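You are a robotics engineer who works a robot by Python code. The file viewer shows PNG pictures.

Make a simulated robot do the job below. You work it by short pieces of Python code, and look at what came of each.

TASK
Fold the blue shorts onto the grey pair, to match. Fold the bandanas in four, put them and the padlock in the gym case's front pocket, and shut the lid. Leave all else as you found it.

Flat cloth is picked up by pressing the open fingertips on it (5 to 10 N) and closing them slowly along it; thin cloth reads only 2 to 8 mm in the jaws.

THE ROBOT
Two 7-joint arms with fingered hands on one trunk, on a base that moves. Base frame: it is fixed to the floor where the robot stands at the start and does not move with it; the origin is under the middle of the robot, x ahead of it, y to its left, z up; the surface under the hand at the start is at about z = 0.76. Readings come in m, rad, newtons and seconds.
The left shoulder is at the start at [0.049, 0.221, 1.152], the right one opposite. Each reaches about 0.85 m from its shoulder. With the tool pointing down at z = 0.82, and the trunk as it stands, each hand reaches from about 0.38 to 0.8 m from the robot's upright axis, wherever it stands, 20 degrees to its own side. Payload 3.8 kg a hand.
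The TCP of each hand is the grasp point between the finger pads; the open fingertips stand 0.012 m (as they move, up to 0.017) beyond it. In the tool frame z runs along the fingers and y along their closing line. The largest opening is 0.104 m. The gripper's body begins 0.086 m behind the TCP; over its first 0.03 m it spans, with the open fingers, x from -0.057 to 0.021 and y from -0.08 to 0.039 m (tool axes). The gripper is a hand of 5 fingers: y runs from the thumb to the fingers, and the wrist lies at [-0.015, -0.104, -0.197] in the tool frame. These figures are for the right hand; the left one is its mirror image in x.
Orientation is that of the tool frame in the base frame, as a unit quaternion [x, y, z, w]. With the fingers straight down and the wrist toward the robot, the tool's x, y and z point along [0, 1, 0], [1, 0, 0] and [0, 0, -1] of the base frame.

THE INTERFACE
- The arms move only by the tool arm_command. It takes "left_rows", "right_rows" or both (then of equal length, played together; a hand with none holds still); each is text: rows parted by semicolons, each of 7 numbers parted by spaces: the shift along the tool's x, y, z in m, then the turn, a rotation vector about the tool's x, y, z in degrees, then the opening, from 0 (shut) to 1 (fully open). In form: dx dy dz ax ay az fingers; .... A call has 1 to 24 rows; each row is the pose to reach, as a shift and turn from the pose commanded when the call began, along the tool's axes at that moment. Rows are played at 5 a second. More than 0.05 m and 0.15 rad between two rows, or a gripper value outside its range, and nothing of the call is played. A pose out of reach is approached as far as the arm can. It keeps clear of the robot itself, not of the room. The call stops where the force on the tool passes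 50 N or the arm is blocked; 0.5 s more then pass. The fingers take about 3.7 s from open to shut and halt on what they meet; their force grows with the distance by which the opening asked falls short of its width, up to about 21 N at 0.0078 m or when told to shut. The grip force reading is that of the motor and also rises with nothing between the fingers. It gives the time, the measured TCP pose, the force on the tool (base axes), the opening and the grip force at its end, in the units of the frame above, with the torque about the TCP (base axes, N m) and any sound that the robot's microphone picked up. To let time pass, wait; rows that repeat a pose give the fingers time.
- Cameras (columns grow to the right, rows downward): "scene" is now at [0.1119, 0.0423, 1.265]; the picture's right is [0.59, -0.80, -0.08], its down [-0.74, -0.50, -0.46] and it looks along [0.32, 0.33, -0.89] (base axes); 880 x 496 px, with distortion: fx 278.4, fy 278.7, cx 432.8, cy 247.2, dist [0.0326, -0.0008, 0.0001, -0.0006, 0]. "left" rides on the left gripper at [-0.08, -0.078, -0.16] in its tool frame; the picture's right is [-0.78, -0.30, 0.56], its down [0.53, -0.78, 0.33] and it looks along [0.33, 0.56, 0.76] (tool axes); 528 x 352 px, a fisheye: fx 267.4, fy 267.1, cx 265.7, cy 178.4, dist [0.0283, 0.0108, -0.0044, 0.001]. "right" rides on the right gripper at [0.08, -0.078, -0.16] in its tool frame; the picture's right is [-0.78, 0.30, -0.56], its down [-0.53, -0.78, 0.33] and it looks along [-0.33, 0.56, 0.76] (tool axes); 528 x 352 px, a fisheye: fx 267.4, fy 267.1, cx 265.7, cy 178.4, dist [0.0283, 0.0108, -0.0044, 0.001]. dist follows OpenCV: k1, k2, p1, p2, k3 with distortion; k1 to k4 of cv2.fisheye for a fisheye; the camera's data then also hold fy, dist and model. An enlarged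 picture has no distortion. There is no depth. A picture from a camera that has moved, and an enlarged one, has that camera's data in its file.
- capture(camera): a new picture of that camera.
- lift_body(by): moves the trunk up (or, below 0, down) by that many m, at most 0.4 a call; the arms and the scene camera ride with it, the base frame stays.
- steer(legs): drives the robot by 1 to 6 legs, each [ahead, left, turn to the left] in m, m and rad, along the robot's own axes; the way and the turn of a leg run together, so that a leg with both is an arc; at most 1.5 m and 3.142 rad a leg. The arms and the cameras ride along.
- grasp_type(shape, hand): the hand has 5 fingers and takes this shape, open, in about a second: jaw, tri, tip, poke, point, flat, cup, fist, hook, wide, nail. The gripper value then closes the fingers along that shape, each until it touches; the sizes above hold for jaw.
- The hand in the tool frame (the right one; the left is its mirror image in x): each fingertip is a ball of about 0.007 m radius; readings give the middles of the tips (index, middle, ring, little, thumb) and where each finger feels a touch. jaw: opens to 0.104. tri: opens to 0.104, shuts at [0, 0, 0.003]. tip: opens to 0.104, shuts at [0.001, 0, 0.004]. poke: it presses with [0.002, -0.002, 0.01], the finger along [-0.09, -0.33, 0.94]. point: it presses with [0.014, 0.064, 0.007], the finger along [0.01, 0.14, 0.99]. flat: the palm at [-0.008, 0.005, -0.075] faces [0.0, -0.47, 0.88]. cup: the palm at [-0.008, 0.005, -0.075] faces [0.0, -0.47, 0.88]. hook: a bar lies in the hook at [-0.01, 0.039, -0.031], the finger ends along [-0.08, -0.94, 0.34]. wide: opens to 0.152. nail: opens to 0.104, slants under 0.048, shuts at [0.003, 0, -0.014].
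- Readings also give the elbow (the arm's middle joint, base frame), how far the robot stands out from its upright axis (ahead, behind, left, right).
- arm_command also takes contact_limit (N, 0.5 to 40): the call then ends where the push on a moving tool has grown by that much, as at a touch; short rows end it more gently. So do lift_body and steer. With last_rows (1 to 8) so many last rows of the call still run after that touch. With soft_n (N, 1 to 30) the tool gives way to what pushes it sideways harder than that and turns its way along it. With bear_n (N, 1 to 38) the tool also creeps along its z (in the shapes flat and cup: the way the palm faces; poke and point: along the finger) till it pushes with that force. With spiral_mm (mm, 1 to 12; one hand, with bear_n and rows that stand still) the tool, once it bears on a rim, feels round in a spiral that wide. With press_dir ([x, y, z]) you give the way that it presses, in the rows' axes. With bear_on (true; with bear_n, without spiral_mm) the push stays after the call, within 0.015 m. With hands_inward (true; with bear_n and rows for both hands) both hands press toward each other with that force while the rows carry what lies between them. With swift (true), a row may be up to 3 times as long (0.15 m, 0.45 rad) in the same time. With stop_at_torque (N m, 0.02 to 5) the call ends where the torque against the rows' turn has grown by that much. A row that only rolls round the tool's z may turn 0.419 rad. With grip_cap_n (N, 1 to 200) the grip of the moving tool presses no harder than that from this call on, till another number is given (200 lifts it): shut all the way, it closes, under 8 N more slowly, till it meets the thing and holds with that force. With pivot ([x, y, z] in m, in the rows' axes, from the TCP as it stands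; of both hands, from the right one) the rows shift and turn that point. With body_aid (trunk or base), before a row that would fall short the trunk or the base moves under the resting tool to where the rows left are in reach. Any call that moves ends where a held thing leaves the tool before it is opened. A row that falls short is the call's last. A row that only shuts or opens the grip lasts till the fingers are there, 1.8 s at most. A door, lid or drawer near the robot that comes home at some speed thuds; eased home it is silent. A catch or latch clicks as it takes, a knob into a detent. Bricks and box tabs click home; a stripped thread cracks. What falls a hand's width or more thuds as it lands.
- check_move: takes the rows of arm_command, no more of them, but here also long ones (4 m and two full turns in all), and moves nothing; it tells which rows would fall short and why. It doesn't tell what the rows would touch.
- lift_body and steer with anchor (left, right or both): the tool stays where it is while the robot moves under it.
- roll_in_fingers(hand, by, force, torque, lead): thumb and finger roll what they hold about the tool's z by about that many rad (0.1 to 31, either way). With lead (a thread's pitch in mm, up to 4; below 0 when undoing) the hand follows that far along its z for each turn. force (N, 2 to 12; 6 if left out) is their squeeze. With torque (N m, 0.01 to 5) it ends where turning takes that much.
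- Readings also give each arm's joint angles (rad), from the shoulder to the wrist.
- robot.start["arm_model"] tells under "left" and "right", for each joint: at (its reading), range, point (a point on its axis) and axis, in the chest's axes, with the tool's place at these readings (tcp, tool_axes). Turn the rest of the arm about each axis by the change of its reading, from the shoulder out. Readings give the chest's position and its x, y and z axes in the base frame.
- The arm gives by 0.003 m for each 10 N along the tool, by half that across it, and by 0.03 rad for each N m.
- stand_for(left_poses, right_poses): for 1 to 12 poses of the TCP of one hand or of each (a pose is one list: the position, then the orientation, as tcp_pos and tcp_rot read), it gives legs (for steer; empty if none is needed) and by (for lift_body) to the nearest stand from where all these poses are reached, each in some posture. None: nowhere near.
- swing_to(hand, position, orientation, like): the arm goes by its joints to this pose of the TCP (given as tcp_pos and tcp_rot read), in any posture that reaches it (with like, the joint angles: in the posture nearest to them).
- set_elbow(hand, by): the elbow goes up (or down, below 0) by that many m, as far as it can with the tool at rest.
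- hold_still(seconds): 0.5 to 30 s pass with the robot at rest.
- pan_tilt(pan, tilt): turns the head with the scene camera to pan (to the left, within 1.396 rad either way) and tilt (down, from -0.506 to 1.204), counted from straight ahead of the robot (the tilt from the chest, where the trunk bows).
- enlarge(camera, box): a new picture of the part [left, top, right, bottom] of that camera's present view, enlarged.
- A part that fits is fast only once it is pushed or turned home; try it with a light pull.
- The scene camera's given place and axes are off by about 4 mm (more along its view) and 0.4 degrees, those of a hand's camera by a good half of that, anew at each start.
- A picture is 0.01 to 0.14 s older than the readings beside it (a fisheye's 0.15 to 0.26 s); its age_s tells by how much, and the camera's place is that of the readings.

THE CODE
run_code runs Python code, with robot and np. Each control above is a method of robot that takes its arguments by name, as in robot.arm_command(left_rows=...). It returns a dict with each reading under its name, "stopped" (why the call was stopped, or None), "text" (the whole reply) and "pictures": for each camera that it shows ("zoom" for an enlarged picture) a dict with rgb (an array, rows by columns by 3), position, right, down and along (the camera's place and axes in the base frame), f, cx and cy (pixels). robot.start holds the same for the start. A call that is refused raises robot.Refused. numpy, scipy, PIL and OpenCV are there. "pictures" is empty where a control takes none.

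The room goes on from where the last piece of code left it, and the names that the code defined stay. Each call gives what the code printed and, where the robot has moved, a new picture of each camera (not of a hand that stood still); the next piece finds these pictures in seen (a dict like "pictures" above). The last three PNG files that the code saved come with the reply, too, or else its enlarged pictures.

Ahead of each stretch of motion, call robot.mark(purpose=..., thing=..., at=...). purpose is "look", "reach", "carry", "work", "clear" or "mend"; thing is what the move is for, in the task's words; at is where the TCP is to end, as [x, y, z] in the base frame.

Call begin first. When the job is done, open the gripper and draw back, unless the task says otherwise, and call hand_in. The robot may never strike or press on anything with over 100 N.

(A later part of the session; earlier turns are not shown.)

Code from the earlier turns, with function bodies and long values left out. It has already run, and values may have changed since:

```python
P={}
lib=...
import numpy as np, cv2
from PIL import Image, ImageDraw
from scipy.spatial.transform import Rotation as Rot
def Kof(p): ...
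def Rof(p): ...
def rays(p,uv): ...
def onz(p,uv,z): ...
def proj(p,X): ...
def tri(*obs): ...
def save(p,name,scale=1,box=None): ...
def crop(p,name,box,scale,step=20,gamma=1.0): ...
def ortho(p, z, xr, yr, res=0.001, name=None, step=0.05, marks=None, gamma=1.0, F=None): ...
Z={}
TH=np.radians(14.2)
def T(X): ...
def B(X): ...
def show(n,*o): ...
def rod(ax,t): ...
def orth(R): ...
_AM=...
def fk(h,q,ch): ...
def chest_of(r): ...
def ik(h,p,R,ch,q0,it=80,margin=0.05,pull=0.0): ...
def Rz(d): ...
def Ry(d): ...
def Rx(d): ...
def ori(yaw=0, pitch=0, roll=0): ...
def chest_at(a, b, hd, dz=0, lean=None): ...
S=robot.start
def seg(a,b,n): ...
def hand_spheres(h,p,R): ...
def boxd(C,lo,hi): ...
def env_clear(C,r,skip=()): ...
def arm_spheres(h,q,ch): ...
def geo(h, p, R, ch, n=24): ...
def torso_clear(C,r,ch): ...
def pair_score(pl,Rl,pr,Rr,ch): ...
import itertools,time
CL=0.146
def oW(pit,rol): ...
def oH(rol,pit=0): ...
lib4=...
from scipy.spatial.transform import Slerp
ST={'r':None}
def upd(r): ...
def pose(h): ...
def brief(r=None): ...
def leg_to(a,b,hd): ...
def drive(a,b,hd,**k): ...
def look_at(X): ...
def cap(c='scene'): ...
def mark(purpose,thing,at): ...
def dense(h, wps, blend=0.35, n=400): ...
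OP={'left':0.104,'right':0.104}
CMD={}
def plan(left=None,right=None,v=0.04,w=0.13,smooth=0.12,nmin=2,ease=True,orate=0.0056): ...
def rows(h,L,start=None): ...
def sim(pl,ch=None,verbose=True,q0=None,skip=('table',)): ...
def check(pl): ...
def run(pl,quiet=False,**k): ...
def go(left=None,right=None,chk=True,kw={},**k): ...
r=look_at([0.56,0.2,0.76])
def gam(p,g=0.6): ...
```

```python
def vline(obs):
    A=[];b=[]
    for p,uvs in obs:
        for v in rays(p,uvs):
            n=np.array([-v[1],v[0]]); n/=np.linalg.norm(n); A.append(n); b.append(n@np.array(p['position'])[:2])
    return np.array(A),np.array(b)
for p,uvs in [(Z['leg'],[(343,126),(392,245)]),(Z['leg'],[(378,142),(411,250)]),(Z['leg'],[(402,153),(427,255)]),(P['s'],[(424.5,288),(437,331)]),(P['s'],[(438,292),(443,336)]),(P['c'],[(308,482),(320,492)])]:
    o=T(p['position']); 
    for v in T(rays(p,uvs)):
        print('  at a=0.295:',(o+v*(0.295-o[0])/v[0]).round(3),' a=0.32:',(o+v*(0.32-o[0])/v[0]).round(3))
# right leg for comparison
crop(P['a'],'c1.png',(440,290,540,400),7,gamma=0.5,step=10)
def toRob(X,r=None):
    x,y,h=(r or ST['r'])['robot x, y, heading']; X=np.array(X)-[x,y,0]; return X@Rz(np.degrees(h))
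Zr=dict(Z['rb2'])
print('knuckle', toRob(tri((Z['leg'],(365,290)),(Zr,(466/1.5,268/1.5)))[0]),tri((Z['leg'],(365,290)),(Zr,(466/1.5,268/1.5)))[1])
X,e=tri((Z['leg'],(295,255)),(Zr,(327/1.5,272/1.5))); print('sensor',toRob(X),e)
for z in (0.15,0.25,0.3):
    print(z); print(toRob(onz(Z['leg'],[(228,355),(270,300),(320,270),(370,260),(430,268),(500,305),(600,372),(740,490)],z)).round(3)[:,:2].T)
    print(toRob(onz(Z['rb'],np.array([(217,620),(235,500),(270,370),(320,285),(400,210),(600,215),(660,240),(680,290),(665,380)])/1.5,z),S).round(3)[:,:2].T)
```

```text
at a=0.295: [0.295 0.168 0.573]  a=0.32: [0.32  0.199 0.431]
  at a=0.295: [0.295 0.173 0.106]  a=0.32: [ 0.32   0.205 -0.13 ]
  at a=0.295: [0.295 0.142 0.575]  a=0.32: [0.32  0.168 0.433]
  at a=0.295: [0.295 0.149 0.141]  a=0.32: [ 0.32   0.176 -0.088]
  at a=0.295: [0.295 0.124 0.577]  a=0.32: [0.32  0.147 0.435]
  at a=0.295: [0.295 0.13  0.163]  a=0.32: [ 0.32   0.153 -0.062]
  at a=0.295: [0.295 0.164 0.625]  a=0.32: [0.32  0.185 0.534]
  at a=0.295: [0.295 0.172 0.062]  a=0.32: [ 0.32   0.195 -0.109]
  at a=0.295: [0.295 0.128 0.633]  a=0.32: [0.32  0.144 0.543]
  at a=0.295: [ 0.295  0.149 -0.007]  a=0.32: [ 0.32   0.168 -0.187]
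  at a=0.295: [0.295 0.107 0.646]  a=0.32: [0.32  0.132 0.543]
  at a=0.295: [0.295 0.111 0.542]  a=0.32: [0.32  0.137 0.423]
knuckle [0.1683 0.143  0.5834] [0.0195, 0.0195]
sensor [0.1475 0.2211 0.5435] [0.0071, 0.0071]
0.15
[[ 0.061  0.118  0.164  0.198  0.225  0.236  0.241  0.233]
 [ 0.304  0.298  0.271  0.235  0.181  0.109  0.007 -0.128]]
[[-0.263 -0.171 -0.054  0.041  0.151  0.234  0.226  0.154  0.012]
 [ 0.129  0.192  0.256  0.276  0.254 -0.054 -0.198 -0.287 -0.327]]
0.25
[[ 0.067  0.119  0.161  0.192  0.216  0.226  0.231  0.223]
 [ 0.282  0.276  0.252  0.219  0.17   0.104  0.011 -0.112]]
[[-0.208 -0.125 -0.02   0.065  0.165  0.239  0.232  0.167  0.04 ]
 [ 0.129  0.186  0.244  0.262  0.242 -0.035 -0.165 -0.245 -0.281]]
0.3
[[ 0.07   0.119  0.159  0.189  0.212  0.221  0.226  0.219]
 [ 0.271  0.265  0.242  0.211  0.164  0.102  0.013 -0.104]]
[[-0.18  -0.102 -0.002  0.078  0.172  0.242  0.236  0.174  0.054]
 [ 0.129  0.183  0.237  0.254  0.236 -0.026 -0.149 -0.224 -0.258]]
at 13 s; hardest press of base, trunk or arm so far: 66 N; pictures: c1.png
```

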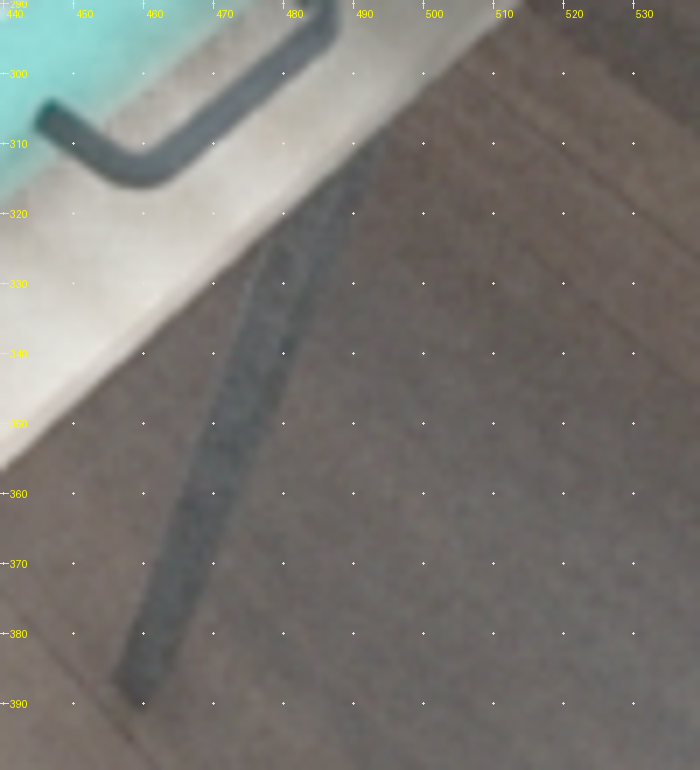

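```python
ortho(P['e'],0.76,(0.2,0.95),(-0.6,0.55),0.00125,'o_s.png',step=0.1,F=B)
OUT=np.array([(0.245,0),(0.242,0.11),(0.235,0.19),(0.21,0.245),(0.17,0.28),(0.12,0.305),(0.05,0.31),(-0.2,0.31),(-0.33,0.25),(-0.37,0.1)]); OUT=np.vstack([OUT,(OUT*[1,-1])[::-1][:-1]])
LEGS=[(0.295,0.14),(0.295,0.17),(0.325,0.14),(0.325,0.17),(0.295,-0.51),(0.295,-0.54),(0.325,-0.51)]
def base_clear(a,b,hd):
    R=Rz(hd)[:2,:2]; poly=(OUT@R.T+[a,b]).astype(np.float32)
    return min(-cv2.pointPolygonTest(poly*1000,(float(x*1000),float(y*1000)),True)/1000 for x,y in LEGS)
def path_clear(legs,start=None):
    x,y,h=ST['r']['robot x, y, heading']; a,b=T([x,y,0])[:2]; h=h-TH
    if start: a,b,h=start[0],start[1],np.radians(start[2])
    out=[]
    for f,l,t in legs:
        m=[]
        for i in range(40):
            a+=(f*np.cos(h+t/80)-l*np.sin(h+t/80))/40; b+=(f*np.sin(h+t/80)+l*np.cos(h+t/80))/40; h+=t/40; m.append(base_clear(a,b,np.degrees(h)))
        out.append(np.round(m[::4]+[min(m)],3))
    return out,(round(a,3),round(b,3),round(np.degrees(h),1))
print('now',base_clear(0.036,-0.018,-9.3),'start',base_clear(-0.003,0,-14))
res=[]
for a0,b0,hd,D,dz in itertools.product([-0.06],[0.1,0.15,0.2,0.25],[35,45,55],[0.3],[0,-0.08]):
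    c0=chest_at(a0,b0,hd,dz); c1=chest_at(a0,b0-D,hd,dz)
    sc=[pair_score(B([0.35,0.445,0.77]),oH(0),B([0.775,0.325,0.77]),oW(28,0),c0),
        pair_score(B([0.35,CL+D/2,0.94]),oH(10),B([0.775,CL+D/2,0.86]),oW(35,25),c0),
        pair_score(B([0.35,CL-D/2,0.94]),oH(10),B([0.775,CL-D/2,0.86]),oW(35,25),c1),
        pair_score(B([0.35,-0.14,0.79]),oH(10),B([0.775,-0.03,0.79]),oW(35,10),c1)]
    res.append((min(s[0] for s in sc),a0,b0,hd,D,dz,min(base_clear(a0,b0-d,hd) for d in np.linspace(0,D,10)),sc))
res.sort(key=lambda x:-x[0])
for o in res[:6]:
    print(np.round(o[:7],3))
    for s in o[7]: print('     ',round(s[0],3),[float(x) for x in s[1]] if s[1] else None)
```

```text
now -0.0012763723659829523 start 0.025882574618019447
[ 0.016 -0.06   0.15  45.     0.3   -0.08   0.036]
      0.027 [0.05, 0.084, 0.255, 0.592, 0.607, 45.0, 30.0]
      0.043 [0.043, 0.065, 0.181, 0.551, 0.56, 75.0, 30.0]
      0.043 [0.043, 0.045, 0.203, 0.551, 0.56, 75.0, 60.0]
      0.016 [0.016, 0.038, 0.095, 0.561, 0.568, 90.0, 60.0]
[ 0.01  -0.06   0.25  35.     0.3   -0.08   0.042]
      0.017 [0.069, 0.084, 0.239, 0.528, 0.611, 45.0, 30.0]
      0.047 [0.047, 0.065, 0.134, 0.525, 0.575, 75.0, 30.0]
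      0.045 [0.047, 0.045, 0.156, 0.525, 0.575, 75.0, 60.0]
      0.01 [0.01, 0.038, 0.054, 0.564, 0.582, 90.0, 60.0]
[ 0.002 -0.06   0.2   45.     0.3   -0.08   0.033]
      0.054 [0.062, 0.084, 0.255, 0.577, 0.593, 75.0, 30.0]
      0.032 [0.032, 0.065, 0.152, 0.552, 0.553, 75.0, 30.0]
      0.032 [0.032, 0.045, 0.174, 0.552, 0.553, 75.0, 60.0]
      0.002 [0.002, 0.038, 0.075, 0.574, 0.561, 90.0, 60.0]
[-0.004 -0.06   0.2   45.     0.3    0.     0.033]
      0.012 [0.026, 0.083, 0.255, 0.596, 0.614, 30.0, 30.0]
      0.037 [0.037, 0.065, 0.138, 0.546, 0.573, 90.0, 30.0]
      0.037 [0.037, 0.045, 0.138, 0.546, 0.573, 90.0, 30.0]
      -0.004 [-0.004, 0.038, 0.038, 0.589, 0.585, 90.0, 30.0]
[-0.016 -0.06   0.25  45.     0.3   -0.08   0.034]
      0.058 [0.058, 0.084, 0.236, 0.565, 0.583, 75.0, 30.0]
      0.02 [0.02, 0.065, 0.121, 0.557, 0.551, 75.0, 30.0]
      0.02 [0.02, 0.045, 0.143, 0.557, 0.551, 75.0, 60.0]
      -0.016 [-0.016, -0.015, -0.014, 0.59, 0.558, 90.0, 30.0]
[-0.026 -0.06   0.25  45.     0.3    0.     0.034]
      0.031 [0.04, 0.084, 0.245, 0.585, 0.605, 60.0, 30.0]
      0.025 [0.025, 0.065, 0.108, 0.551, 0.571, 75.0, 30.0]
      0.025 [0.025, 0.045, 0.108, 0.551, 0.571, 75.0, 30.0]
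      -0.026 [-0.026, 0.038, 0.015, 0.605, 0.582, 90.0, 30.0]
at 13 s; hardest press of base, trunk or arm so far: 66 N; pictures: o_s.png
```

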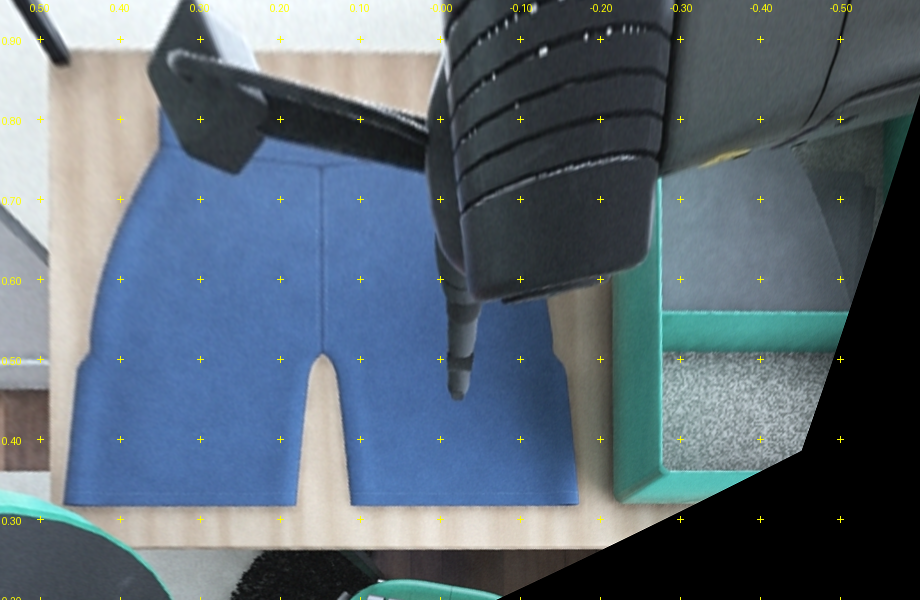

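```python
def leg_between(s,e):
    h0=np.radians(s[2]); th=np.radians(e[2]-s[2]); c,sn=np.cos(h0),np.sin(h0); d=np.array([[c,sn],[-sn,c]])@(np.array(e[:2])-s[:2])
    if abs(th)>1e-4:
        V=np.array([[np.sin(th),-(1-np.cos(th))],[1-np.cos(th),np.sin(th)]])/th; d=np.linalg.solve(V,d)
    return [round(float(d[0]),4),round(float(d[1]),4),round(float(th),4)]
def here():
    x,y,h=ST['r']['robot x, y, heading']; return np.array([*T([x,y,0])[:2],np.degrees(h-TH)])
s0=here(); s1=np.array([-0.10,0.0,0.]); s2=np.array([-0.06,0.17,45.])
legs=[leg_between(s0,s1),leg_between(s1,s2)]
print(legs,path_clear(legs))
```

```text
[[-0.1375, 0.0069, 0.1628], [0.1047, 0.1455, 0.7854]] ([array([0.002, 0.016, 0.032, 0.048, 0.065, 0.081, 0.096, 0.112, 0.128, 0.143, 0.002]), array([0.154, 0.15 , 0.143, 0.133, 0.121, 0.107, 0.089, 0.07 , 0.051, 0.04 , 0.033])], (np.float64(-0.06), np.float64(0.17), np.float64(45.0)))
at 13 s; hardest press of base, trunk or arm so far: 66 N; pictures: none, as the robot has not moved
```

```python
mark('mend','base clear of the table leg',[0.27,0.0,0.985])
r=upd(robot.steer(legs=legs[:1])); print(r['stopped'],here())
if not r['stopped']:
    l=[leg_between(here(),s2)]; pc=path_clear(l); print(pc)
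    if pc[0][0][-1]>0.025:
        mark('reach','blue shorts',[0.775,0.325,0.8])
        r=upd(robot.steer(legs=l)); brief()
        r=look_at([0.52,0.25,0.76])
```

```text
None [-0.0604 -0.021  -4.5743]
([array([0.107, 0.109, 0.109, 0.106, 0.099, 0.09 , 0.077, 0.062, 0.044, 0.037, 0.032])], (np.float64(-0.06), np.float64(0.17), np.float64(45.0)))
t 18.2 stopped: None
  left T [-0.1153  0.7474  0.9844] z [-0.01  0.01 -1.  ] y [0.72 0.69 0.  ] F [-0.4  0.3  0.2] open 0.1037 grip 0.1 elbow [-0.37  0.5   0.98] q [-0.21  0.87  0.84  2.    1.16 -1.52 -0.1 ]
  right T [0.1659 0.4516 0.9869] z [-0.  0. -1.] y [0.72 0.69 0.  ] F [ 0.1 -0.   0. ] open 0.1037 grip 0.1 elbow [0.35 0.23 1.2 ] q [ 1.88  0.16 -1.64  1.99 -2.02  1.65 -1.33]
  robot T [-0.058  0.166] hd 44.2 chest z 1.1616 lean 6.3
  > hardest press of base, trunk or arm so far: 66 N
  > stops so far: 1
at 20 s; hardest press of base, trunk or arm so far: 66 N; pictures: scene, right, left
```

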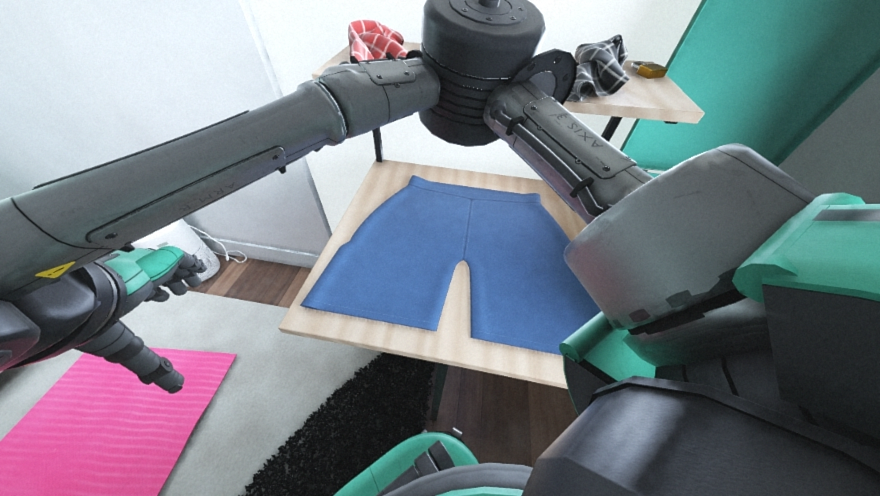

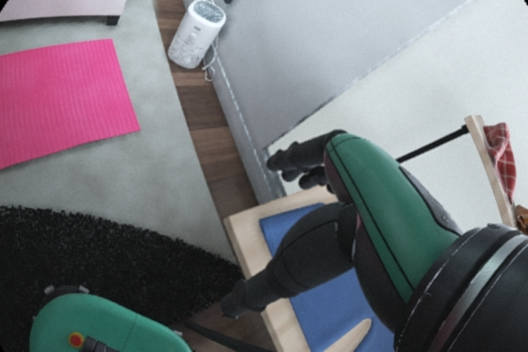

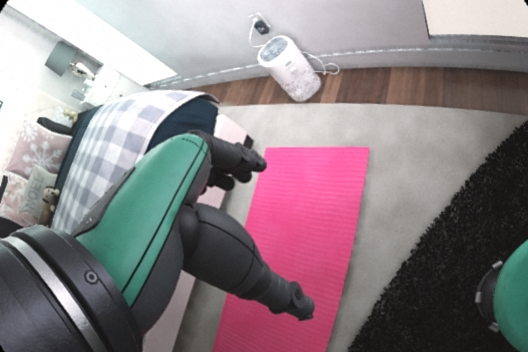

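```python
P['f']=cap()
r=upd(robot.lift_body(by=-0.09)); brief(); print(r['chest position'],r['stands out'],r['trunk travel left (down, up)'])
ortho(P['f'],0.765,(0.25,0.9),(-0.25,0.55),0.001,'o_s.png',step=0.05,F=B)
```

```text
t 21.6 stopped: None
  left T [-0.1162  0.7472  0.8952] z [-0.    0.01 -1.  ] y [0.72 0.69 0.  ] F [ 0.3  0.  -0.3] open 0.1037 grip 0.0 elbow [-0.34  0.5   0.86] q [-0.06  0.75  0.96  2.1   1.14 -1.67 -0.15]
  right T [0.1664 0.4523 0.8991] z [-0.    0.01 -1.  ] y [0.72 0.69 0.01] F [ 0.1 -0.  -0.1] open 0.1037 grip 0.0 elbow [0.37 0.25 1.11] q [ 2.03  0.14 -1.6   2.09 -1.98  1.73 -1.24]
  robot T [-0.058  0.166] hd 44.2 chest z 1.0652 lean 13.5
  > hardest press of base, trunk or arm so far: 66 N
  > stops so far: 1
[-0.0479, 0.1355, 1.0652] [0.44, 0.36, 0.52, 0.34] [-0.14, 0.316]
at 22 s; hardest press of base, trunk or arm so far: 66 N; pictures: scene, right, left, o_s.png
```

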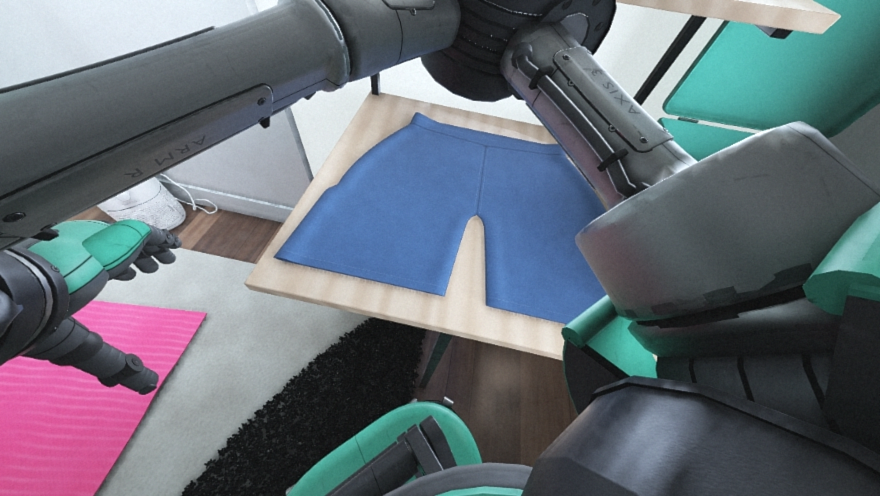

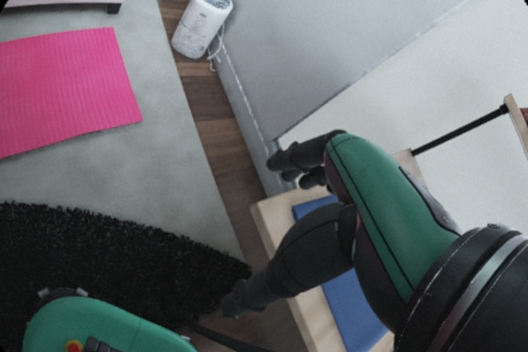

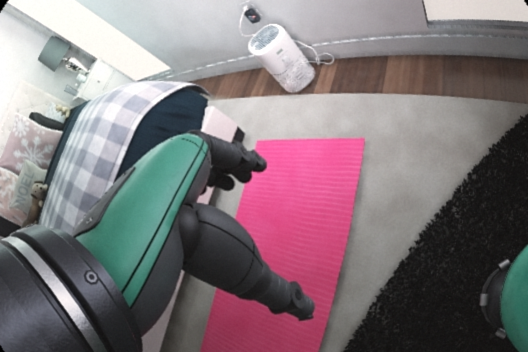

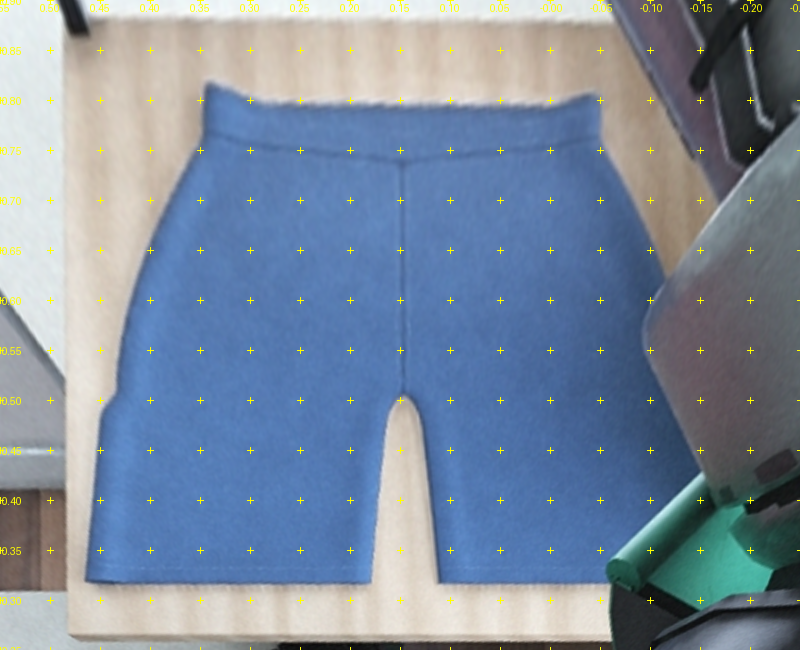

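```python
pl=plan(left=[([0.2,0.56,0.88],ori(-35),0.07),([0.31,0.47,0.845],ori(-75),0.055),([0.348,0.443,0.805],oH(0),0.048)],
        right=[([0.5,0.33,0.85],oW(30,0),0.07),([0.66,0.328,0.812],oW(30,0),0.055),([0.775,0.327,0.805],oW(28,0),0.048)],v=0.045,w=0.135)
sim(pl); check(pl)
```

```text
21 rows {'left env': (0.219, 'shelf', 20.0), 'left err': (-0.0001, 6.0), 'left torso': (0.074, 20.0), 'right env': (0.052, 'shelf', 20.0), 'right err': (-0.0706, 20.0), 'right torso': (0.049, 0.0), 'arms': (0.132, 0.0)} {'left': array([ 1.29,  0.1 , -0.87,  1.16,  1.51, -1.78, -1.42]), 'right': array([ 2.22,  0.88, -2.52,  1.36, -2.1 ,  0.2 , -2.95])}
check: right hand would fall short: row 13, 14, 15, 16, 17, 18, 19, 20, 21 (row 13: joint 3, 7 at its end (1 is at the shoulder); short by 0.007 m and 0.0 rad; another posture of the arm reaches the last pose; with body_aid the robot looks for a place from which the rows are in reach)
at 22 s; hardest press of base, trunk or arm so far: 66 N; pictures: scene
```

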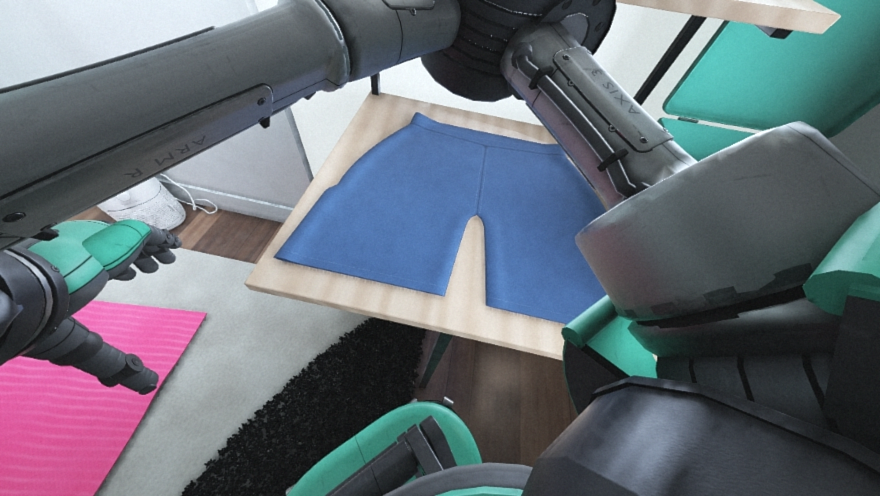

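```python
def sols(h,X,R,ch=None,n=60,seed=0):
    ch=ch or chest_of(ST['r']); rs=np.random.RandomState(seed); m=_AM[h]; out=[]
    for i in range(n):
        q,e=ik(h,B(X),R,ch,rs.uniform(m['rng'][:,0]*0.8,m['rng'][:,1]*0.8),margin=0.1)
        if e<1e-3 and all(np.abs(q-o[0]).max()>0.3 for o in out):
            sp=arm_spheres(h,q,ch); out.append((q,T(fk(h,q,ch)[2][3]),env_clear(*sp,('table',)),torso_clear(*sp,ch),np.minimum(q-m['rng'][:,0],m['rng'][:,1]-q).min()))
    out.sort(key=lambda o:-o[4])
    return out
def psols(*a,**k):
    for o in sols(*a,**k)[:10]: print('  ',o[0].round(2),'elbow',o[1].round(2),'env',round(o[2][0],3),o[2][1],'torso',round(o[3],3),'margin',round(o[4],2))
print('W'); psols('right',[0.775,0.327,0.78],oW(28,0))
print('mid'); psols('right',[0.5,0.33,0.85],oW(30,0))
print('Wup'); psols('right',[0.775,0.29,0.86],oW(35,25))
print('now'); psols('right',T(pose('right')[0]),pose('right')[1])
```

```text
W
   [ 1.55  0.91 -1.36  0.99  1.58 -0.72 -0.98] elbow [ 0.46 -0.    0.99] env 0.054 shelf torso 0.164 margin 0.95
   [ 1.16  0.69 -0.46  0.99  1.02 -1.02 -1.09] elbow [0.43 0.03 0.92] env 0.054 shelf torso 0.146 margin 0.95
   [ 1.29  0.82 -0.82  0.99  1.26 -0.89 -1.02] elbow [0.44 0.01 0.95] env 0.054 shelf torso 0.157 margin 0.95
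   [ 1.1   0.55 -0.16  0.99  0.78 -1.13 -1.19] elbow [0.42 0.06 0.9 ] env 0.054 shelf torso 0.132 margin 0.88
   [ 1.75  0.91 -1.74  0.99 -1.32  0.61  2.13] elbow [ 0.46 -0.    1.02] env 0.049 shelf torso 0.164 margin 0.83
   [ 1.18  0.72 -0.53  0.99 -2.08  0.99  2.06] elbow [0.43 0.02 0.92] env 0.054 shelf torso 0.149 margin 0.78
   [ 1.1   0.37  0.14  0.99  0.52 -1.22 -1.33] elbow [0.4  0.09 0.89] env 0.054 shelf torso 0.115 margin 0.77
   [ 1.17  0.16  0.51  0.99  0.18 -1.29 -1.52] elbow [0.38 0.14 0.9 ] env 0.054 shelf torso 0.095 margin 0.56
   [ 1.09  0.47 -0.03  0.99 -2.46  1.17  1.9 ] elbow [0.41 0.07 0.89] env 0.054 shelf torso 0.125 margin 0.4
   [ 1.4  -0.06  1.06  0.99 -0.3  -1.27 -1.81] elbow [0.37 0.2  0.94] env 0.054 shelf torso 0.077 margin 0.34
mid
   [-0.75  1.95  0.89  2.23  0.92 -0.86  0.31] elbow [ 0.44 -0.1   1.09] env 0.13 shelf torso 0.191 margin 0.28
   [ 0.55  0.45 -0.11  2.23  0.46 -1.62 -0.58] elbow [0.33 0.01 0.8 ] env 0.156 shelf torso 0.109 margin 0.28
   [-0.4   2.15  0.48  2.23  0.92 -0.68  0.52] elbow [ 0.42 -0.08  1.16] env 0.152 shelf torso 0.176 margin 0.28
   [ 0.72  0.94 -0.42  2.23  0.72 -1.37 -0.2 ] elbow [ 0.4  -0.07  0.89] env 0.08 caseL torso 0.171 margin 0.28
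   [ 1.79  1.27 -1.61  2.23  0.89 -1.01  0.17] elbow [ 0.44 -0.1   1.03] env 0.128 caseL torso 0.195 margin 0.28
   [ 1.2   1.22 -0.98  2.23  0.84 -1.14  0.04] elbow [ 0.43 -0.1   0.98] env 0.09 caseL torso 0.192 margin 0.28
   [ 0.54  0.05  0.04  2.23  0.19 -1.74 -0.93] elbow [0.25 0.09 0.78] env 0.156 shelf torso 0.046 margin 0.26
   [ 0.54  0.35 -0.07  2.23 -2.74  1.66  2.48] elbow [0.31 0.03 0.79] env 0.156 shelf torso 0.094 margin 0.12
   [ 0.68  0.87 -0.35  2.23 -2.46  1.41  2.89] elbow [ 0.39 -0.06  0.87] env 0.089 caseL torso 0.163 margin 0.11
   [-0.23  2.46  0.22  2.23 -2.36  0.44 -2.25] elbow [ 0.39 -0.03  1.23] env 0.156 shelf torso 0.14 margin 0.1
Wup
   [ 0.82  0.94 -0.23  1.34  1.44 -0.7  -1.15] elbow [ 0.41 -0.07  0.9 ] env 0.045 shelf torso 0.172 margin 1.18
   [ 1.07  1.17 -0.75  1.34  1.78 -0.47 -1.16] elbow [ 0.43 -0.1   0.96] env 0.045 shelf torso 0.19 margin 1.08
   [ 0.8   0.66  0.12  1.34  1.15 -0.95 -1.24] elbow [ 0.39 -0.01  0.86] env 0.045 shelf torso 0.144 margin 1.06
   [ 0.81  0.93 -0.21  1.34 -1.71  0.71  1.99] elbow [ 0.41 -0.06  0.9 ] env 0.045 shelf torso 0.171 margin 1.01
   [ 0.94  1.1  -0.53  1.34 -1.49  0.55  2.  ] elbow [ 0.42 -0.09  0.94] env 0.045 shelf torso 0.185 margin 1.0
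   [ 1.34  1.24 -1.15  1.34  2.01 -0.37 -1.25] elbow [ 0.43 -0.1   0.99] env 0.045 shelf torso 0.194 margin 0.85
   [ 0.93  0.29  0.51  1.34  0.77 -1.23 -1.46] elbow [0.37 0.08 0.85] env 0.045 shelf torso 0.104 margin 0.69
   [ 0.87  0.4   0.39  1.34 -2.25  1.15  1.76] elbow [0.38 0.05 0.85] env 0.045 shelf torso 0.116 margin 0.61
   [ 1.67  1.26 -1.58  1.34  2.29 -0.29 -1.41] elbow [ 0.44 -0.1   1.02] env 0.045 shelf torso 0.195 margin 0.57
   [ 2.08  1.22 -2.13  1.34 -0.27  0.22  1.32] elbow [ 0.44 -0.09  1.05] env 0.039 shelf torso 0.193 margin 0.43
now
   [ 2.23  0.13 -1.72  2.09  1.3  -1.56  1.97] elbow [0.37 0.19 1.16] env 0.207 shelf torso 0.047 margin 0.43
   [ 1.86  0.14 -1.49  2.09 -2.1   1.87 -1.31] elbow [0.39 0.21 1.06] env 0.18 shelf torso 0.047 margin 0.14
   [ 1.82  0.14 -1.47  2.09  1.01 -1.89  1.82] elbow [0.39 0.21 1.05] env 0.181 shelf torso 0.047 margin 0.11
   [ 2.85 -0.09 -2.06  2.09 -1.42  0.97 -1.14] elbow [0.25 0.15 1.29] env 0.258 caseL torso -0.015 margin 0.11
at 22 s; hardest press of base, trunk or arm so far: 66 N; pictures: none, as the robot has not moved
```

```python
def simswing(h,X,R,like,n=12):
    ch=chest_of(ST['r']); q1,e=ik(h,B(X),R,ch,like); q0=np.array(ST['r'][h+'_joint angles']); print('goal',q1.round(2),round(e,4))
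    oh='left' if h=='right' else 'right'; so=arm_spheres(oh,ST['r'][oh+'_joint angles'],ch)
    for t in np.linspace(0,1,n):
        q=q0+(q1-q0)*t; sp=arm_spheres(h,q,ch); c=env_clear(*sp); f=fk(h,q,ch)
        dd=(np.linalg.norm(sp[0][:,None]-so[0][None],axis=2)-sp[1][:,None]-so[1][None]).min()
        print('  ',T(f[0]).round(2),'elbow',T(f[2][3]).round(2),round(c[0],3),c[1],round(torso_clear(*sp,ch),3),round(dd,3))
    return q1
q1=simswing('right',[0.56,0.33,0.85],oW(30,0),[1.4,1.1,-1.1,2.0,1.0,-1.0,-0.2])
```

```text
goal [ 1.35  1.24 -1.11  2.05  0.96 -1.02 -0.1 ] 0.0
   [0.17 0.45 0.9 ] elbow [0.38 0.2  1.11] 0.161 table 0.047 0.129
   [0.12 0.43 0.89] elbow [0.4  0.18 1.09] 0.16 table 0.074 0.166
   [0.07 0.43 0.92] elbow [0.42 0.16 1.07] 0.145 shelf 0.098 0.19
   [0.04 0.43 0.97] elbow [0.44 0.13 1.06] 0.132 shelf 0.112 0.168
   [0.06 0.46 1.04] elbow [0.45 0.11 1.04] 0.124 shelf 0.124 0.161
   [0.11 0.49 1.1 ] elbow [0.45 0.08 1.02] 0.121 shelf 0.137 0.204
   [0.21 0.53 1.13] elbow [0.46 0.05 1.01] 0.121 shelf 0.148 0.276
   [0.32 0.54 1.12] elbow [0.46 0.02 1.  ] 0.124 shelf 0.158 0.326
   [0.43 0.53 1.08] elbow [ 0.46 -0.01  0.99] 0.129 shelf 0.168 0.326
   [0.51 0.48 1.  ] elbow [ 0.45 -0.04  0.99] 0.118 shelf 0.177 0.326
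   [0.56 0.41 0.92] elbow [ 0.44 -0.07  0.99] 0.102 shelf 0.186 0.326
   [0.56 0.33 0.85] elbow [ 0.43 -0.1   0.99] 0.098 table 0.194 0.326
at 22 s; hardest press of base, trunk or arm so far: 66 N; pictures: none, as the robot has not moved
```

```python
def swing(h,X,R,like):
    r=upd(robot.swing_to(hand=h,position=[float(v) for v in B(X)],orientation=[float(v) for v in Rot.from_matrix(R).as_quat()],like=[float(v) for v in like])); brief(); return r
mark('reach','blue shorts, waist corner',[0.56,0.33,0.85])
try:
    r=swing('right',[0.56,0.33,0.85],oW(30,0),q1)
except robot.Refused as e: print('refused',e)
```

```text
t 26.5 stopped: None
  left T [-0.1155  0.748   0.8936] z [-0.01  0.01 -1.  ] y [0.72 0.69 0.  ] F [-0.3 -0.1 -0.2] open 0.1037 grip 0.0 elbow [-0.34  0.5   0.86] q [-0.06  0.75  0.95  2.1   1.14 -1.66 -0.15]
  right T [0.5599 0.3302 0.8504] z [ 0.49 -0.   -0.87] y [ 0.  1. -0.] F [1.1 0.1 1.8] open 0.1037 grip 0.1 elbow [ 0.42 -0.05  1.  ] q [ 1.28  1.22 -1.02  2.05  0.96 -1.04 -0.12]
  robot T [-0.058  0.166] hd 44.2 chest z 1.0655 lean 13.5
  > hardest press of base, trunk or arm so far: 66 N
  > stops so far: 1
at 26 s; hardest press of base, trunk or arm so far: 66 N; pictures: scene, right
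```

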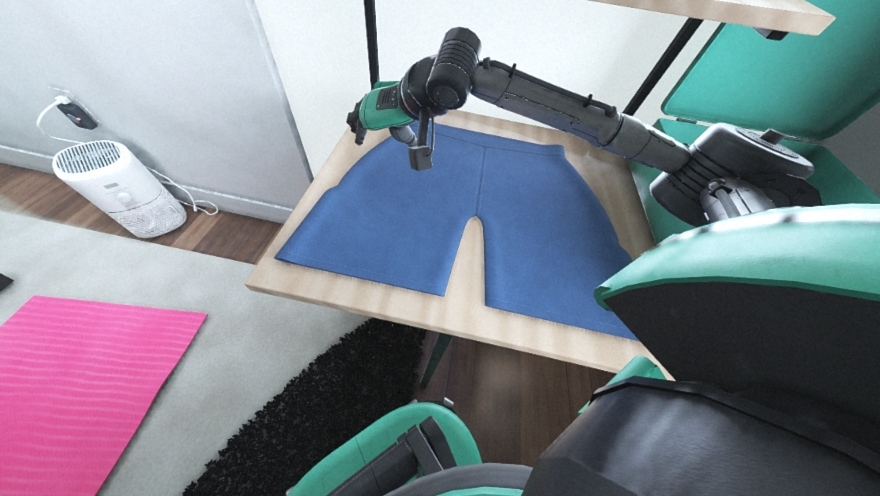

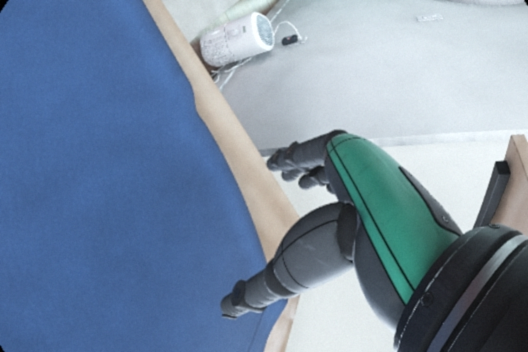

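```python
pl=plan(left=[([0.2,0.56,0.88],ori(-35),0.07),([0.31,0.47,0.845],ori(-75),0.055),([0.348,0.443,0.80],oH(0),0.048)],
        right=[([0.66,0.328,0.815],oW(30,0),0.07),([0.73,0.328,0.808],oW(29,0),0.055),([0.775,0.327,0.803],oW(27,0),0.048)],v=0.045,w=0.135)
sim(pl)
if check(pl):
    mark('reach','blue shorts, waist and hem corners',[0.775,0.327,0.803]); r=run(pl,contact_limit=None) if False else run(pl)
    print(r['left_fingertips'],r['right_fingertips'])
```

```text
20 rows {'left env': (0.221, 'shelf', 19.0), 'left err': (-0.0001, 6.0), 'left torso': (0.074, 19.0), 'right env': (0.026, 'shelf', 13.0), 'right err': (-0.0002, 2.0), 'right torso': (0.161, 19.0), 'arms': (0.256, 18.0)} {'left': array([ 1.28,  0.1 , -0.87,  1.16,  1.5 , -1.78, -1.43]), 'right': array([ 1.41,  0.86, -1.  ,  0.99,  1.37, -0.89, -0.99])}
check: every row is in reach
t 31.7 stopped: None
  left T [0.3476 0.4441 0.7983] z [ 0.  0. -1.] y [ 0. -1. -0.] F [ 0.  -0.2  0.4] open 0.0481 grip 0.0 elbow [0.02 0.58 0.93] q [ 1.35  0.16 -1.    1.16  1.63 -1.69 -1.43]
  right T [0.7752 0.327  0.8035] z [ 0.47  0.   -0.88] y [-0.  1.  0.] F [1.  0.3 1.7] open 0.0474 grip 0.0 elbow [0.44 0.05 0.98] q [ 1.41  0.87 -1.01  1.    1.36 -0.87 -0.98]
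  robot T [-0.058  0.166] hd 44.2 chest z 1.0661 lean 13.5
  > left joints allow a turn about the tool's z of: [1.571, -2.618]
  > right joints allow a turn about the tool's z of: [2.793, -0.524]
  > hardest press of base, trunk or arm so far: 66 N
  > stops so far: 1
[[-0.006, 0.0318, 0.0038], [0.0114, 0.0318, 0.0033], [0.0269, 0.0319, -0.0002], [0.0425, 0.034, -0.0121], [0.0005, -0.0317, 0.0035]] [[0.0062, 0.0311, 0.0038], [-0.0102, 0.0314, 0.0033], [-0.0266, 0.0325, 0.0], [-0.0434, 0.0343, -0.0118], [-0.0002, -0.0316, 0.0038]]
at 32 s; hardest press of base, trunk or arm so far: 66 N; pictures: scene, right, left
```

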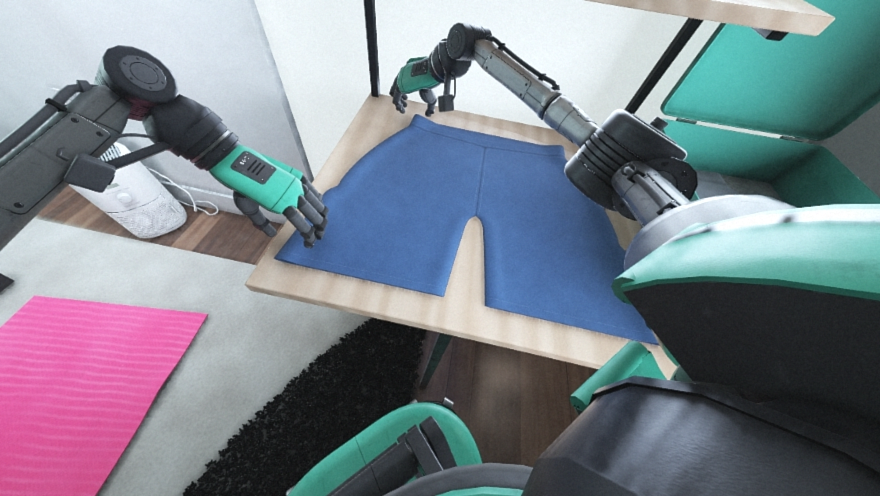

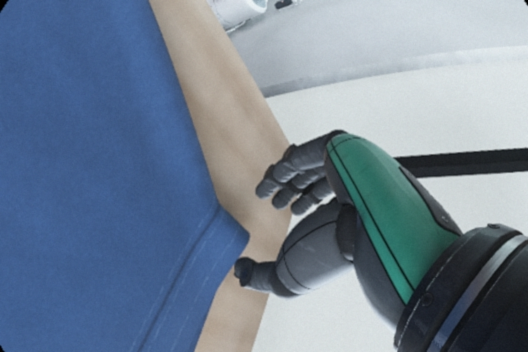

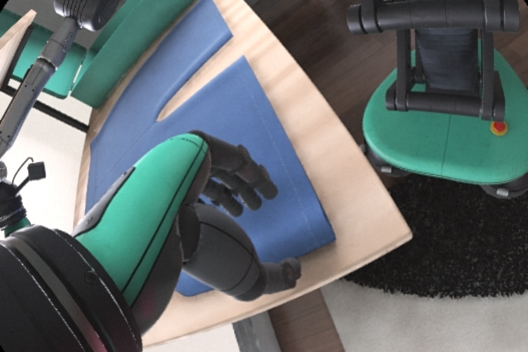

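```python
def tips(h,r=None):
    r=r or ST['r']; p=np.array(r[h+'_tcp_pos']); R=Rot.from_quat(r[h+'_tcp_rot']).as_matrix(); return T(p+np.array(r[h+'_fingertips'])@R.T)
def oimg(p,z,xr,yr,res,step=0.02,marks=None,gamma=1.0):
    ortho(p,z,xr,yr,res,'/tmp/t.png',step=step,F=B,marks=marks,gamma=gamma); return np.array(Image.open('/tmp/t.png'))
def hcat(ims,name):
    H=max(i.shape[0] for i in ims); save(np.hstack([np.pad(i,((0,H-i.shape[0]),(0,4),(0,0))) for i in ims]),name)
print(tips('left'),tips('right'))
hcat([oimg(seen['left'],0.764,(0.27,0.45),(0.34,0.52),0.0003,marks=tips('left')),oimg(seen['right'],0.768,(0.68,0.86),(0.23,0.41),0.0003,marks=tips('right'))],'c1.png')
```

```text
[[0.3416 0.4123 0.7944]
 [0.359  0.4123 0.7949]
 [0.3745 0.4122 0.7984]
 [0.3901 0.4101 0.8104]
 [0.348  0.4758 0.7949]] [[0.7715 0.3581 0.7973]
 [0.7858 0.3584 0.8054]
 [0.7987 0.3595 0.8159]
 [0.8081 0.3613 0.8342]
 [0.7772 0.2954 0.8002]]
Traceback (most recent call last):
  File "code28", line 9, in <module>
    hcat([oimg(seen['left'],0.764,(0.27,0.45),(0.34,0.52),0.0003,marks=tips('left')),oimg(seen['right'],0.768,(0.68,0.86),(0.23,0.41),0.0003,marks=tips('right'))],'c1.png')
          ~~~~^^^^^^^^^^^^^^^^^^^^^^^^^^^^^^^^^^^^^^^^^^^^^^^^^^^^^^^^^^^^^^^^^^^^^^
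  File "code28", line 5, in oimg
    ortho(p,z,xr,yr,res,'/tmp/t.png',step=step,F=B,marks=marks,gamma=gamma); return np.array(Image.open('/tmp/t.png'))
    ~~~~~^^^^^^^^^^^^^^^^^^^^^^^^^^^^^^^^^^^^^^^^^^^^^^^^^^^^^^^^^^^^^^^^^^
ValueError: The truth value of an array with more than one element is ambiguous. Use a.any() or a.all()
at 32 s; hardest press of base, trunk or arm so far: 66 N; pictures: none, as the robot has not moved
```

```python
lib=lib.replace("(marks or [])","(marks if marks is not None else [])"); exec(lib)
hcat([oimg(seen['left'],0.764,(0.27,0.45),(0.34,0.52),0.0003,marks=tips('left')),oimg(seen['right'],0.768,(0.68,0.86),(0.23,0.41),0.0003,marks=tips('right'))],'c1.png')
```

```text
at 32 s; hardest press of base, trunk or arm so far: 66 N; pictures: t.png, c1.png
```

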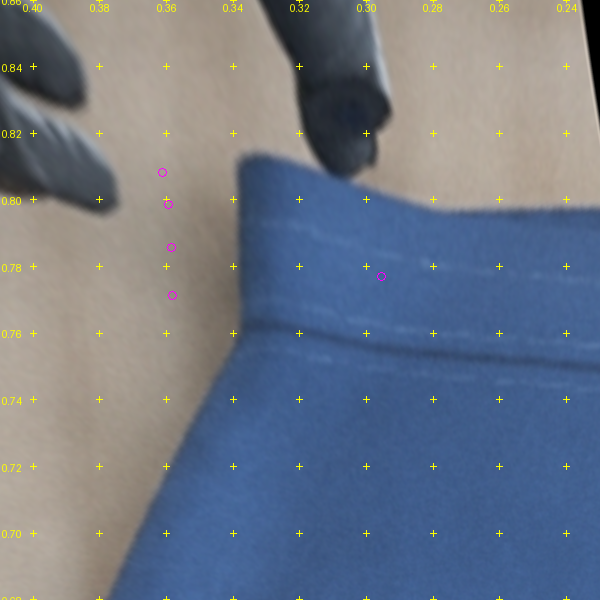

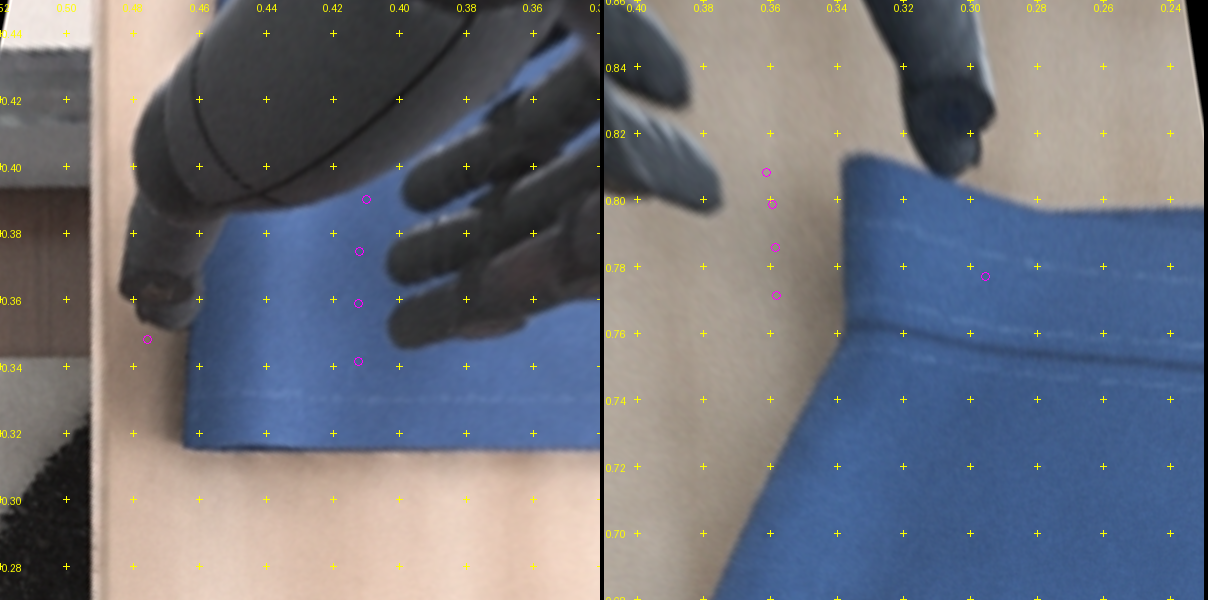

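```python
def oimg(p,z,xr,yr,res,step=0.02,marks=None,gamma=1.0):
    ortho(p,z,xr,yr,res,'/tmp/t.tif',step=step,F=B,marks=marks,gamma=gamma); return np.array(Image.open('/tmp/t.tif'))
def pinch(shifts,force=7,settle=4,n=9,hold=3,**k):
    # shifts: hand -> table-frame shift made while the fingers close
    pl={}
    for h,s in shifts.items():
        p,R=pose(h); o=OP[h]; s=B(s)
        pl[h]=[(p,R,o)]*settle+[(p+s*(i+1)/n,R,o*(1-(i+1)/n)) for i in range(n)]+[(p+s,R,0.0)]*hold
    return run(pl,bear_n=force,**k)
mark('reach','blue shorts, waist and hem corners',[0.773,0.321,0.778])
r=go(left=[([0.348,0.442,0.778],oH(0),0.048)],right=[([0.773,0.321,0.779],oW(27,0),0.048)],v=0.012,kw=dict(quiet=True))
brief()
mark('work','pinch the blue shorts',[0.773,0.305,0.772])
r=pinch({'left':[0,-0.016,0],'right':[0,-0.016,0]})
print(r['text'])
```

```text
check: every row is in reach
t 32.8 stopped: None
  left T [0.3478 0.4413 0.7778] z [-0. -0. -1.] y [ 0. -1.  0.] F [-0.5  0.3  0.6] open 0.0481 grip 0.0 elbow [0.02 0.58 0.92] q [ 1.32  0.15 -1.02  1.14  1.61 -1.67 -1.46]
  right T [0.7733 0.321  0.7796] z [ 0.45  0.   -0.89] y [-0.  1.  0.] F [1.1 0.2 1.7] open 0.0474 grip 0.1 elbow [0.44 0.05 0.97] q [ 1.36  0.88 -1.    1.    1.38 -0.84 -1.  ]
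  robot T [-0.058  0.166] hd 44.2 chest z 1.0662 lean 13.5
  > left joints allow a turn about the tool's z of: [1.571, -4.189]
  > right joints allow a turn about the tool's z of: [2.793, -0.524]
  > hardest press of base, trunk or arm so far: 66 N
  > stops so far: 1
t 36.5 stopped: None
  left T [0.3488 0.4244 0.7774] z [ 0.01 -0.   -1.  ] y [ 0. -1.  0.] F [ 0.8 -0.3  7. ] open 0.0 grip 21.2 elbow [0.02 0.57 0.92] q [ 1.3   0.14 -1.02  1.17  1.6  -1.65 -1.43]
  right T [0.7751 0.3063 0.7773] z [ 0.45  0.01 -0.89] y [0.   1.   0.01] F [0.1 2.3 8.3] open 0.0099 grip 20.7 elbow [0.44 0.04 0.97] q [ 1.33  0.91 -0.98  1.01  1.42 -0.84 -1.03]
  robot T [-0.058  0.166] hd 44.2 chest z 1.0663 lean 13.4
  > right_touch: [[0.0091, 0.0141, 0.012], -, -, -, -]
  > left joints allow a turn about the tool's z of: [1.396, -2.618]
  > right joints allow a turn about the tool's z of: [0.349, -0.524]
  > hardest press of base, trunk or arm so far: 66 N
  > stops so far: 1
time: 36.5
left_tcp_pos: [0.234, 0.497, 0.7774]
left_tcp_rot: [0.992, 0.125, 0.004, 0.002]
left_wrist_force: [0.9, -0.1, 7.0]
left_mean force: [0.9, -1.97, 8.47]
left_moment: [-0.04, -0.06, -0.01]
left_opening: 0.0
left_finger_force: 21.2
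left_shape: jaw
left_fingertips: [[-0.0074, 0.0067, 0.0042], [0.0119, 0.006, 0.005], [0.0279, 0.0015, 0.0015], [0.0435, 0.0024, -0.0121], [0.0016, -0.0072, 0.0049]]
left_joint angles: [1.304, 0.14, -1.021, 1.173, 1.602, -1.649, -1.428]
left_elbow: [-0.1171, 0.561, 0.9171]
right_tcp_pos: [0.6763, 0.4871, 0.7773]
right_tcp_rot: [-0.118, 0.965, 0.035, 0.231]
right_wrist_force: [-0.5, 2.2, 8.3]
right_mean force: [-0.33, 2.67, 8.08]
right_moment: [-0.13, 0.17, 0.04]
right_opening: 0.0099
right_finger_force: 20.7
right_shape: jaw
right_fingertips: [[0.0061, 0.0128, 0.0039], [-0.0107, 0.0113, 0.0038], [-0.0282, 0.0076, 0.0001], [-0.0435, 0.009, -0.0129], [0.0013, -0.0024, -0.0016]]
right_touch: [[0.0091, 0.0141, 0.012], -, -, -, -]
right_joint angles: [1.333, 0.908, -0.976, 1.011, 1.415, -0.836, -1.035]
right_elbow: [0.4139, 0.142, 0.9698]
left joints allow a turn about the tool's z of: [1.396, -2.618]
right joints allow a turn about the tool's z of: [0.349, -0.524]
trunk travel left (down, up): [-0.14, 0.316]
robot x, y, heading: [-0.0973, 0.1461, 1.02]
stands out: [0.74, 0.35, 0.34, 0.54]
chest position: [-0.049, 0.1344, 1.0663]
chest axes: [[0.5027, 0.8329, -0.2316], [-0.85, 0.525, 0.0433], [0.1576, 0.1751, 0.9719]]
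head pan, tilt: [-0.592, 0.74]
hardest press of base, trunk or arm so far: 66 N
stops so far: 1
at 37 s; hardest press of base, trunk or arm so far: 66 N; pictures: scene, right, left
```

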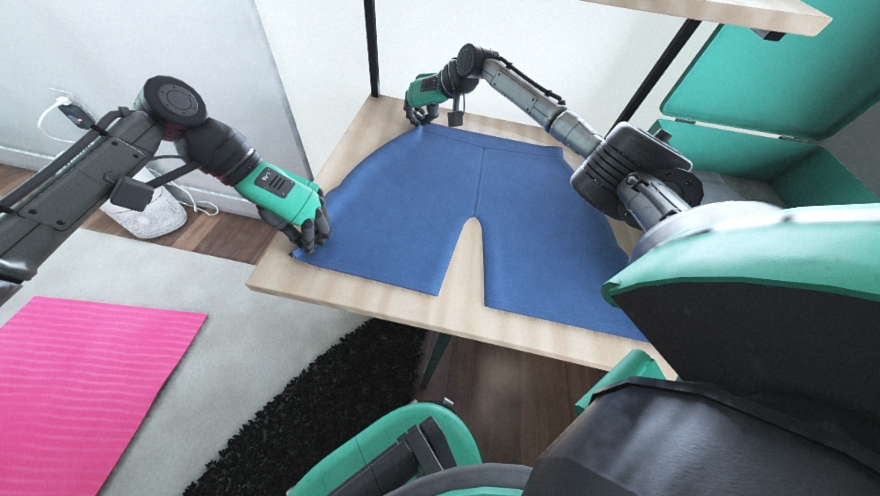

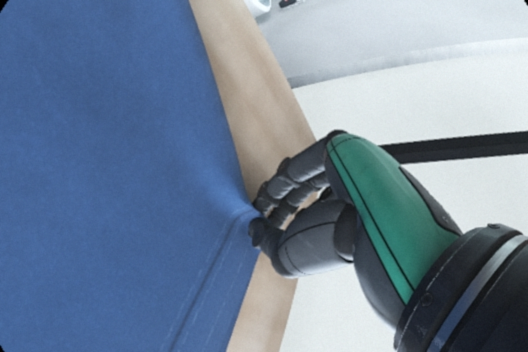

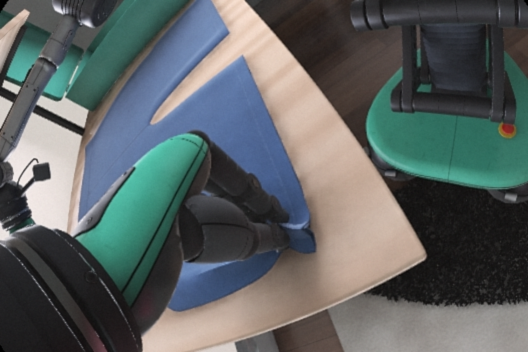

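```python
def zoom(c,box): return robot.enlarge(camera=c,box=[int(v) for v in box])['pictures']['zoom']
def zat(c,X,half,p=None):
    p=p or cap(c); u,v=proj(p,B(X)); H,W=p['rgb'].shape[:2]; hv=half*(H/W if c=='scene' else 1)
    return zoom(c,[max(0,u-half),max(0,v-hv),min(W,u+half),min(H,v+hv)])
def grips(name='g.png',half=55,hs=('left','right')):
    hcat([gam(zat(h,T(pose(h)[0]),half),0.75) for h in hs],name)
grips()
pl=plan(left=[([0.349,0.41,0.82],oH(3),0),([0.35,0.29,0.945],oH(10),0)],right=[([0.775,0.302,0.80],oW(30,10),0),([0.773,0.28,0.865],oW(35,27),0)],v=0.025,w=0.1)
sim(pl); check(pl)
```

```text
11 rows {'left env': (0.203, 'shelf', 4.0), 'left err': (-0.0, 0.0), 'left torso': (0.053, 9.0), 'right env': (0.046, 'shelf', 8.0), 'right err': (-0.0, 0.0), 'right torso': (0.166, 0.0), 'arms': (0.214, 10.0)} {'left': array([ 1.58, -0.09, -1.  ,  1.39,  1.62, -1.77, -0.88]), 'right': array([ 1.01,  1.2 , -0.7 ,  1.35,  1.87, -0.45, -1.23])}
check: every row is in reach
at 37 s; hardest press of base, trunk or arm so far: 66 N; pictures: scene, g.png
```

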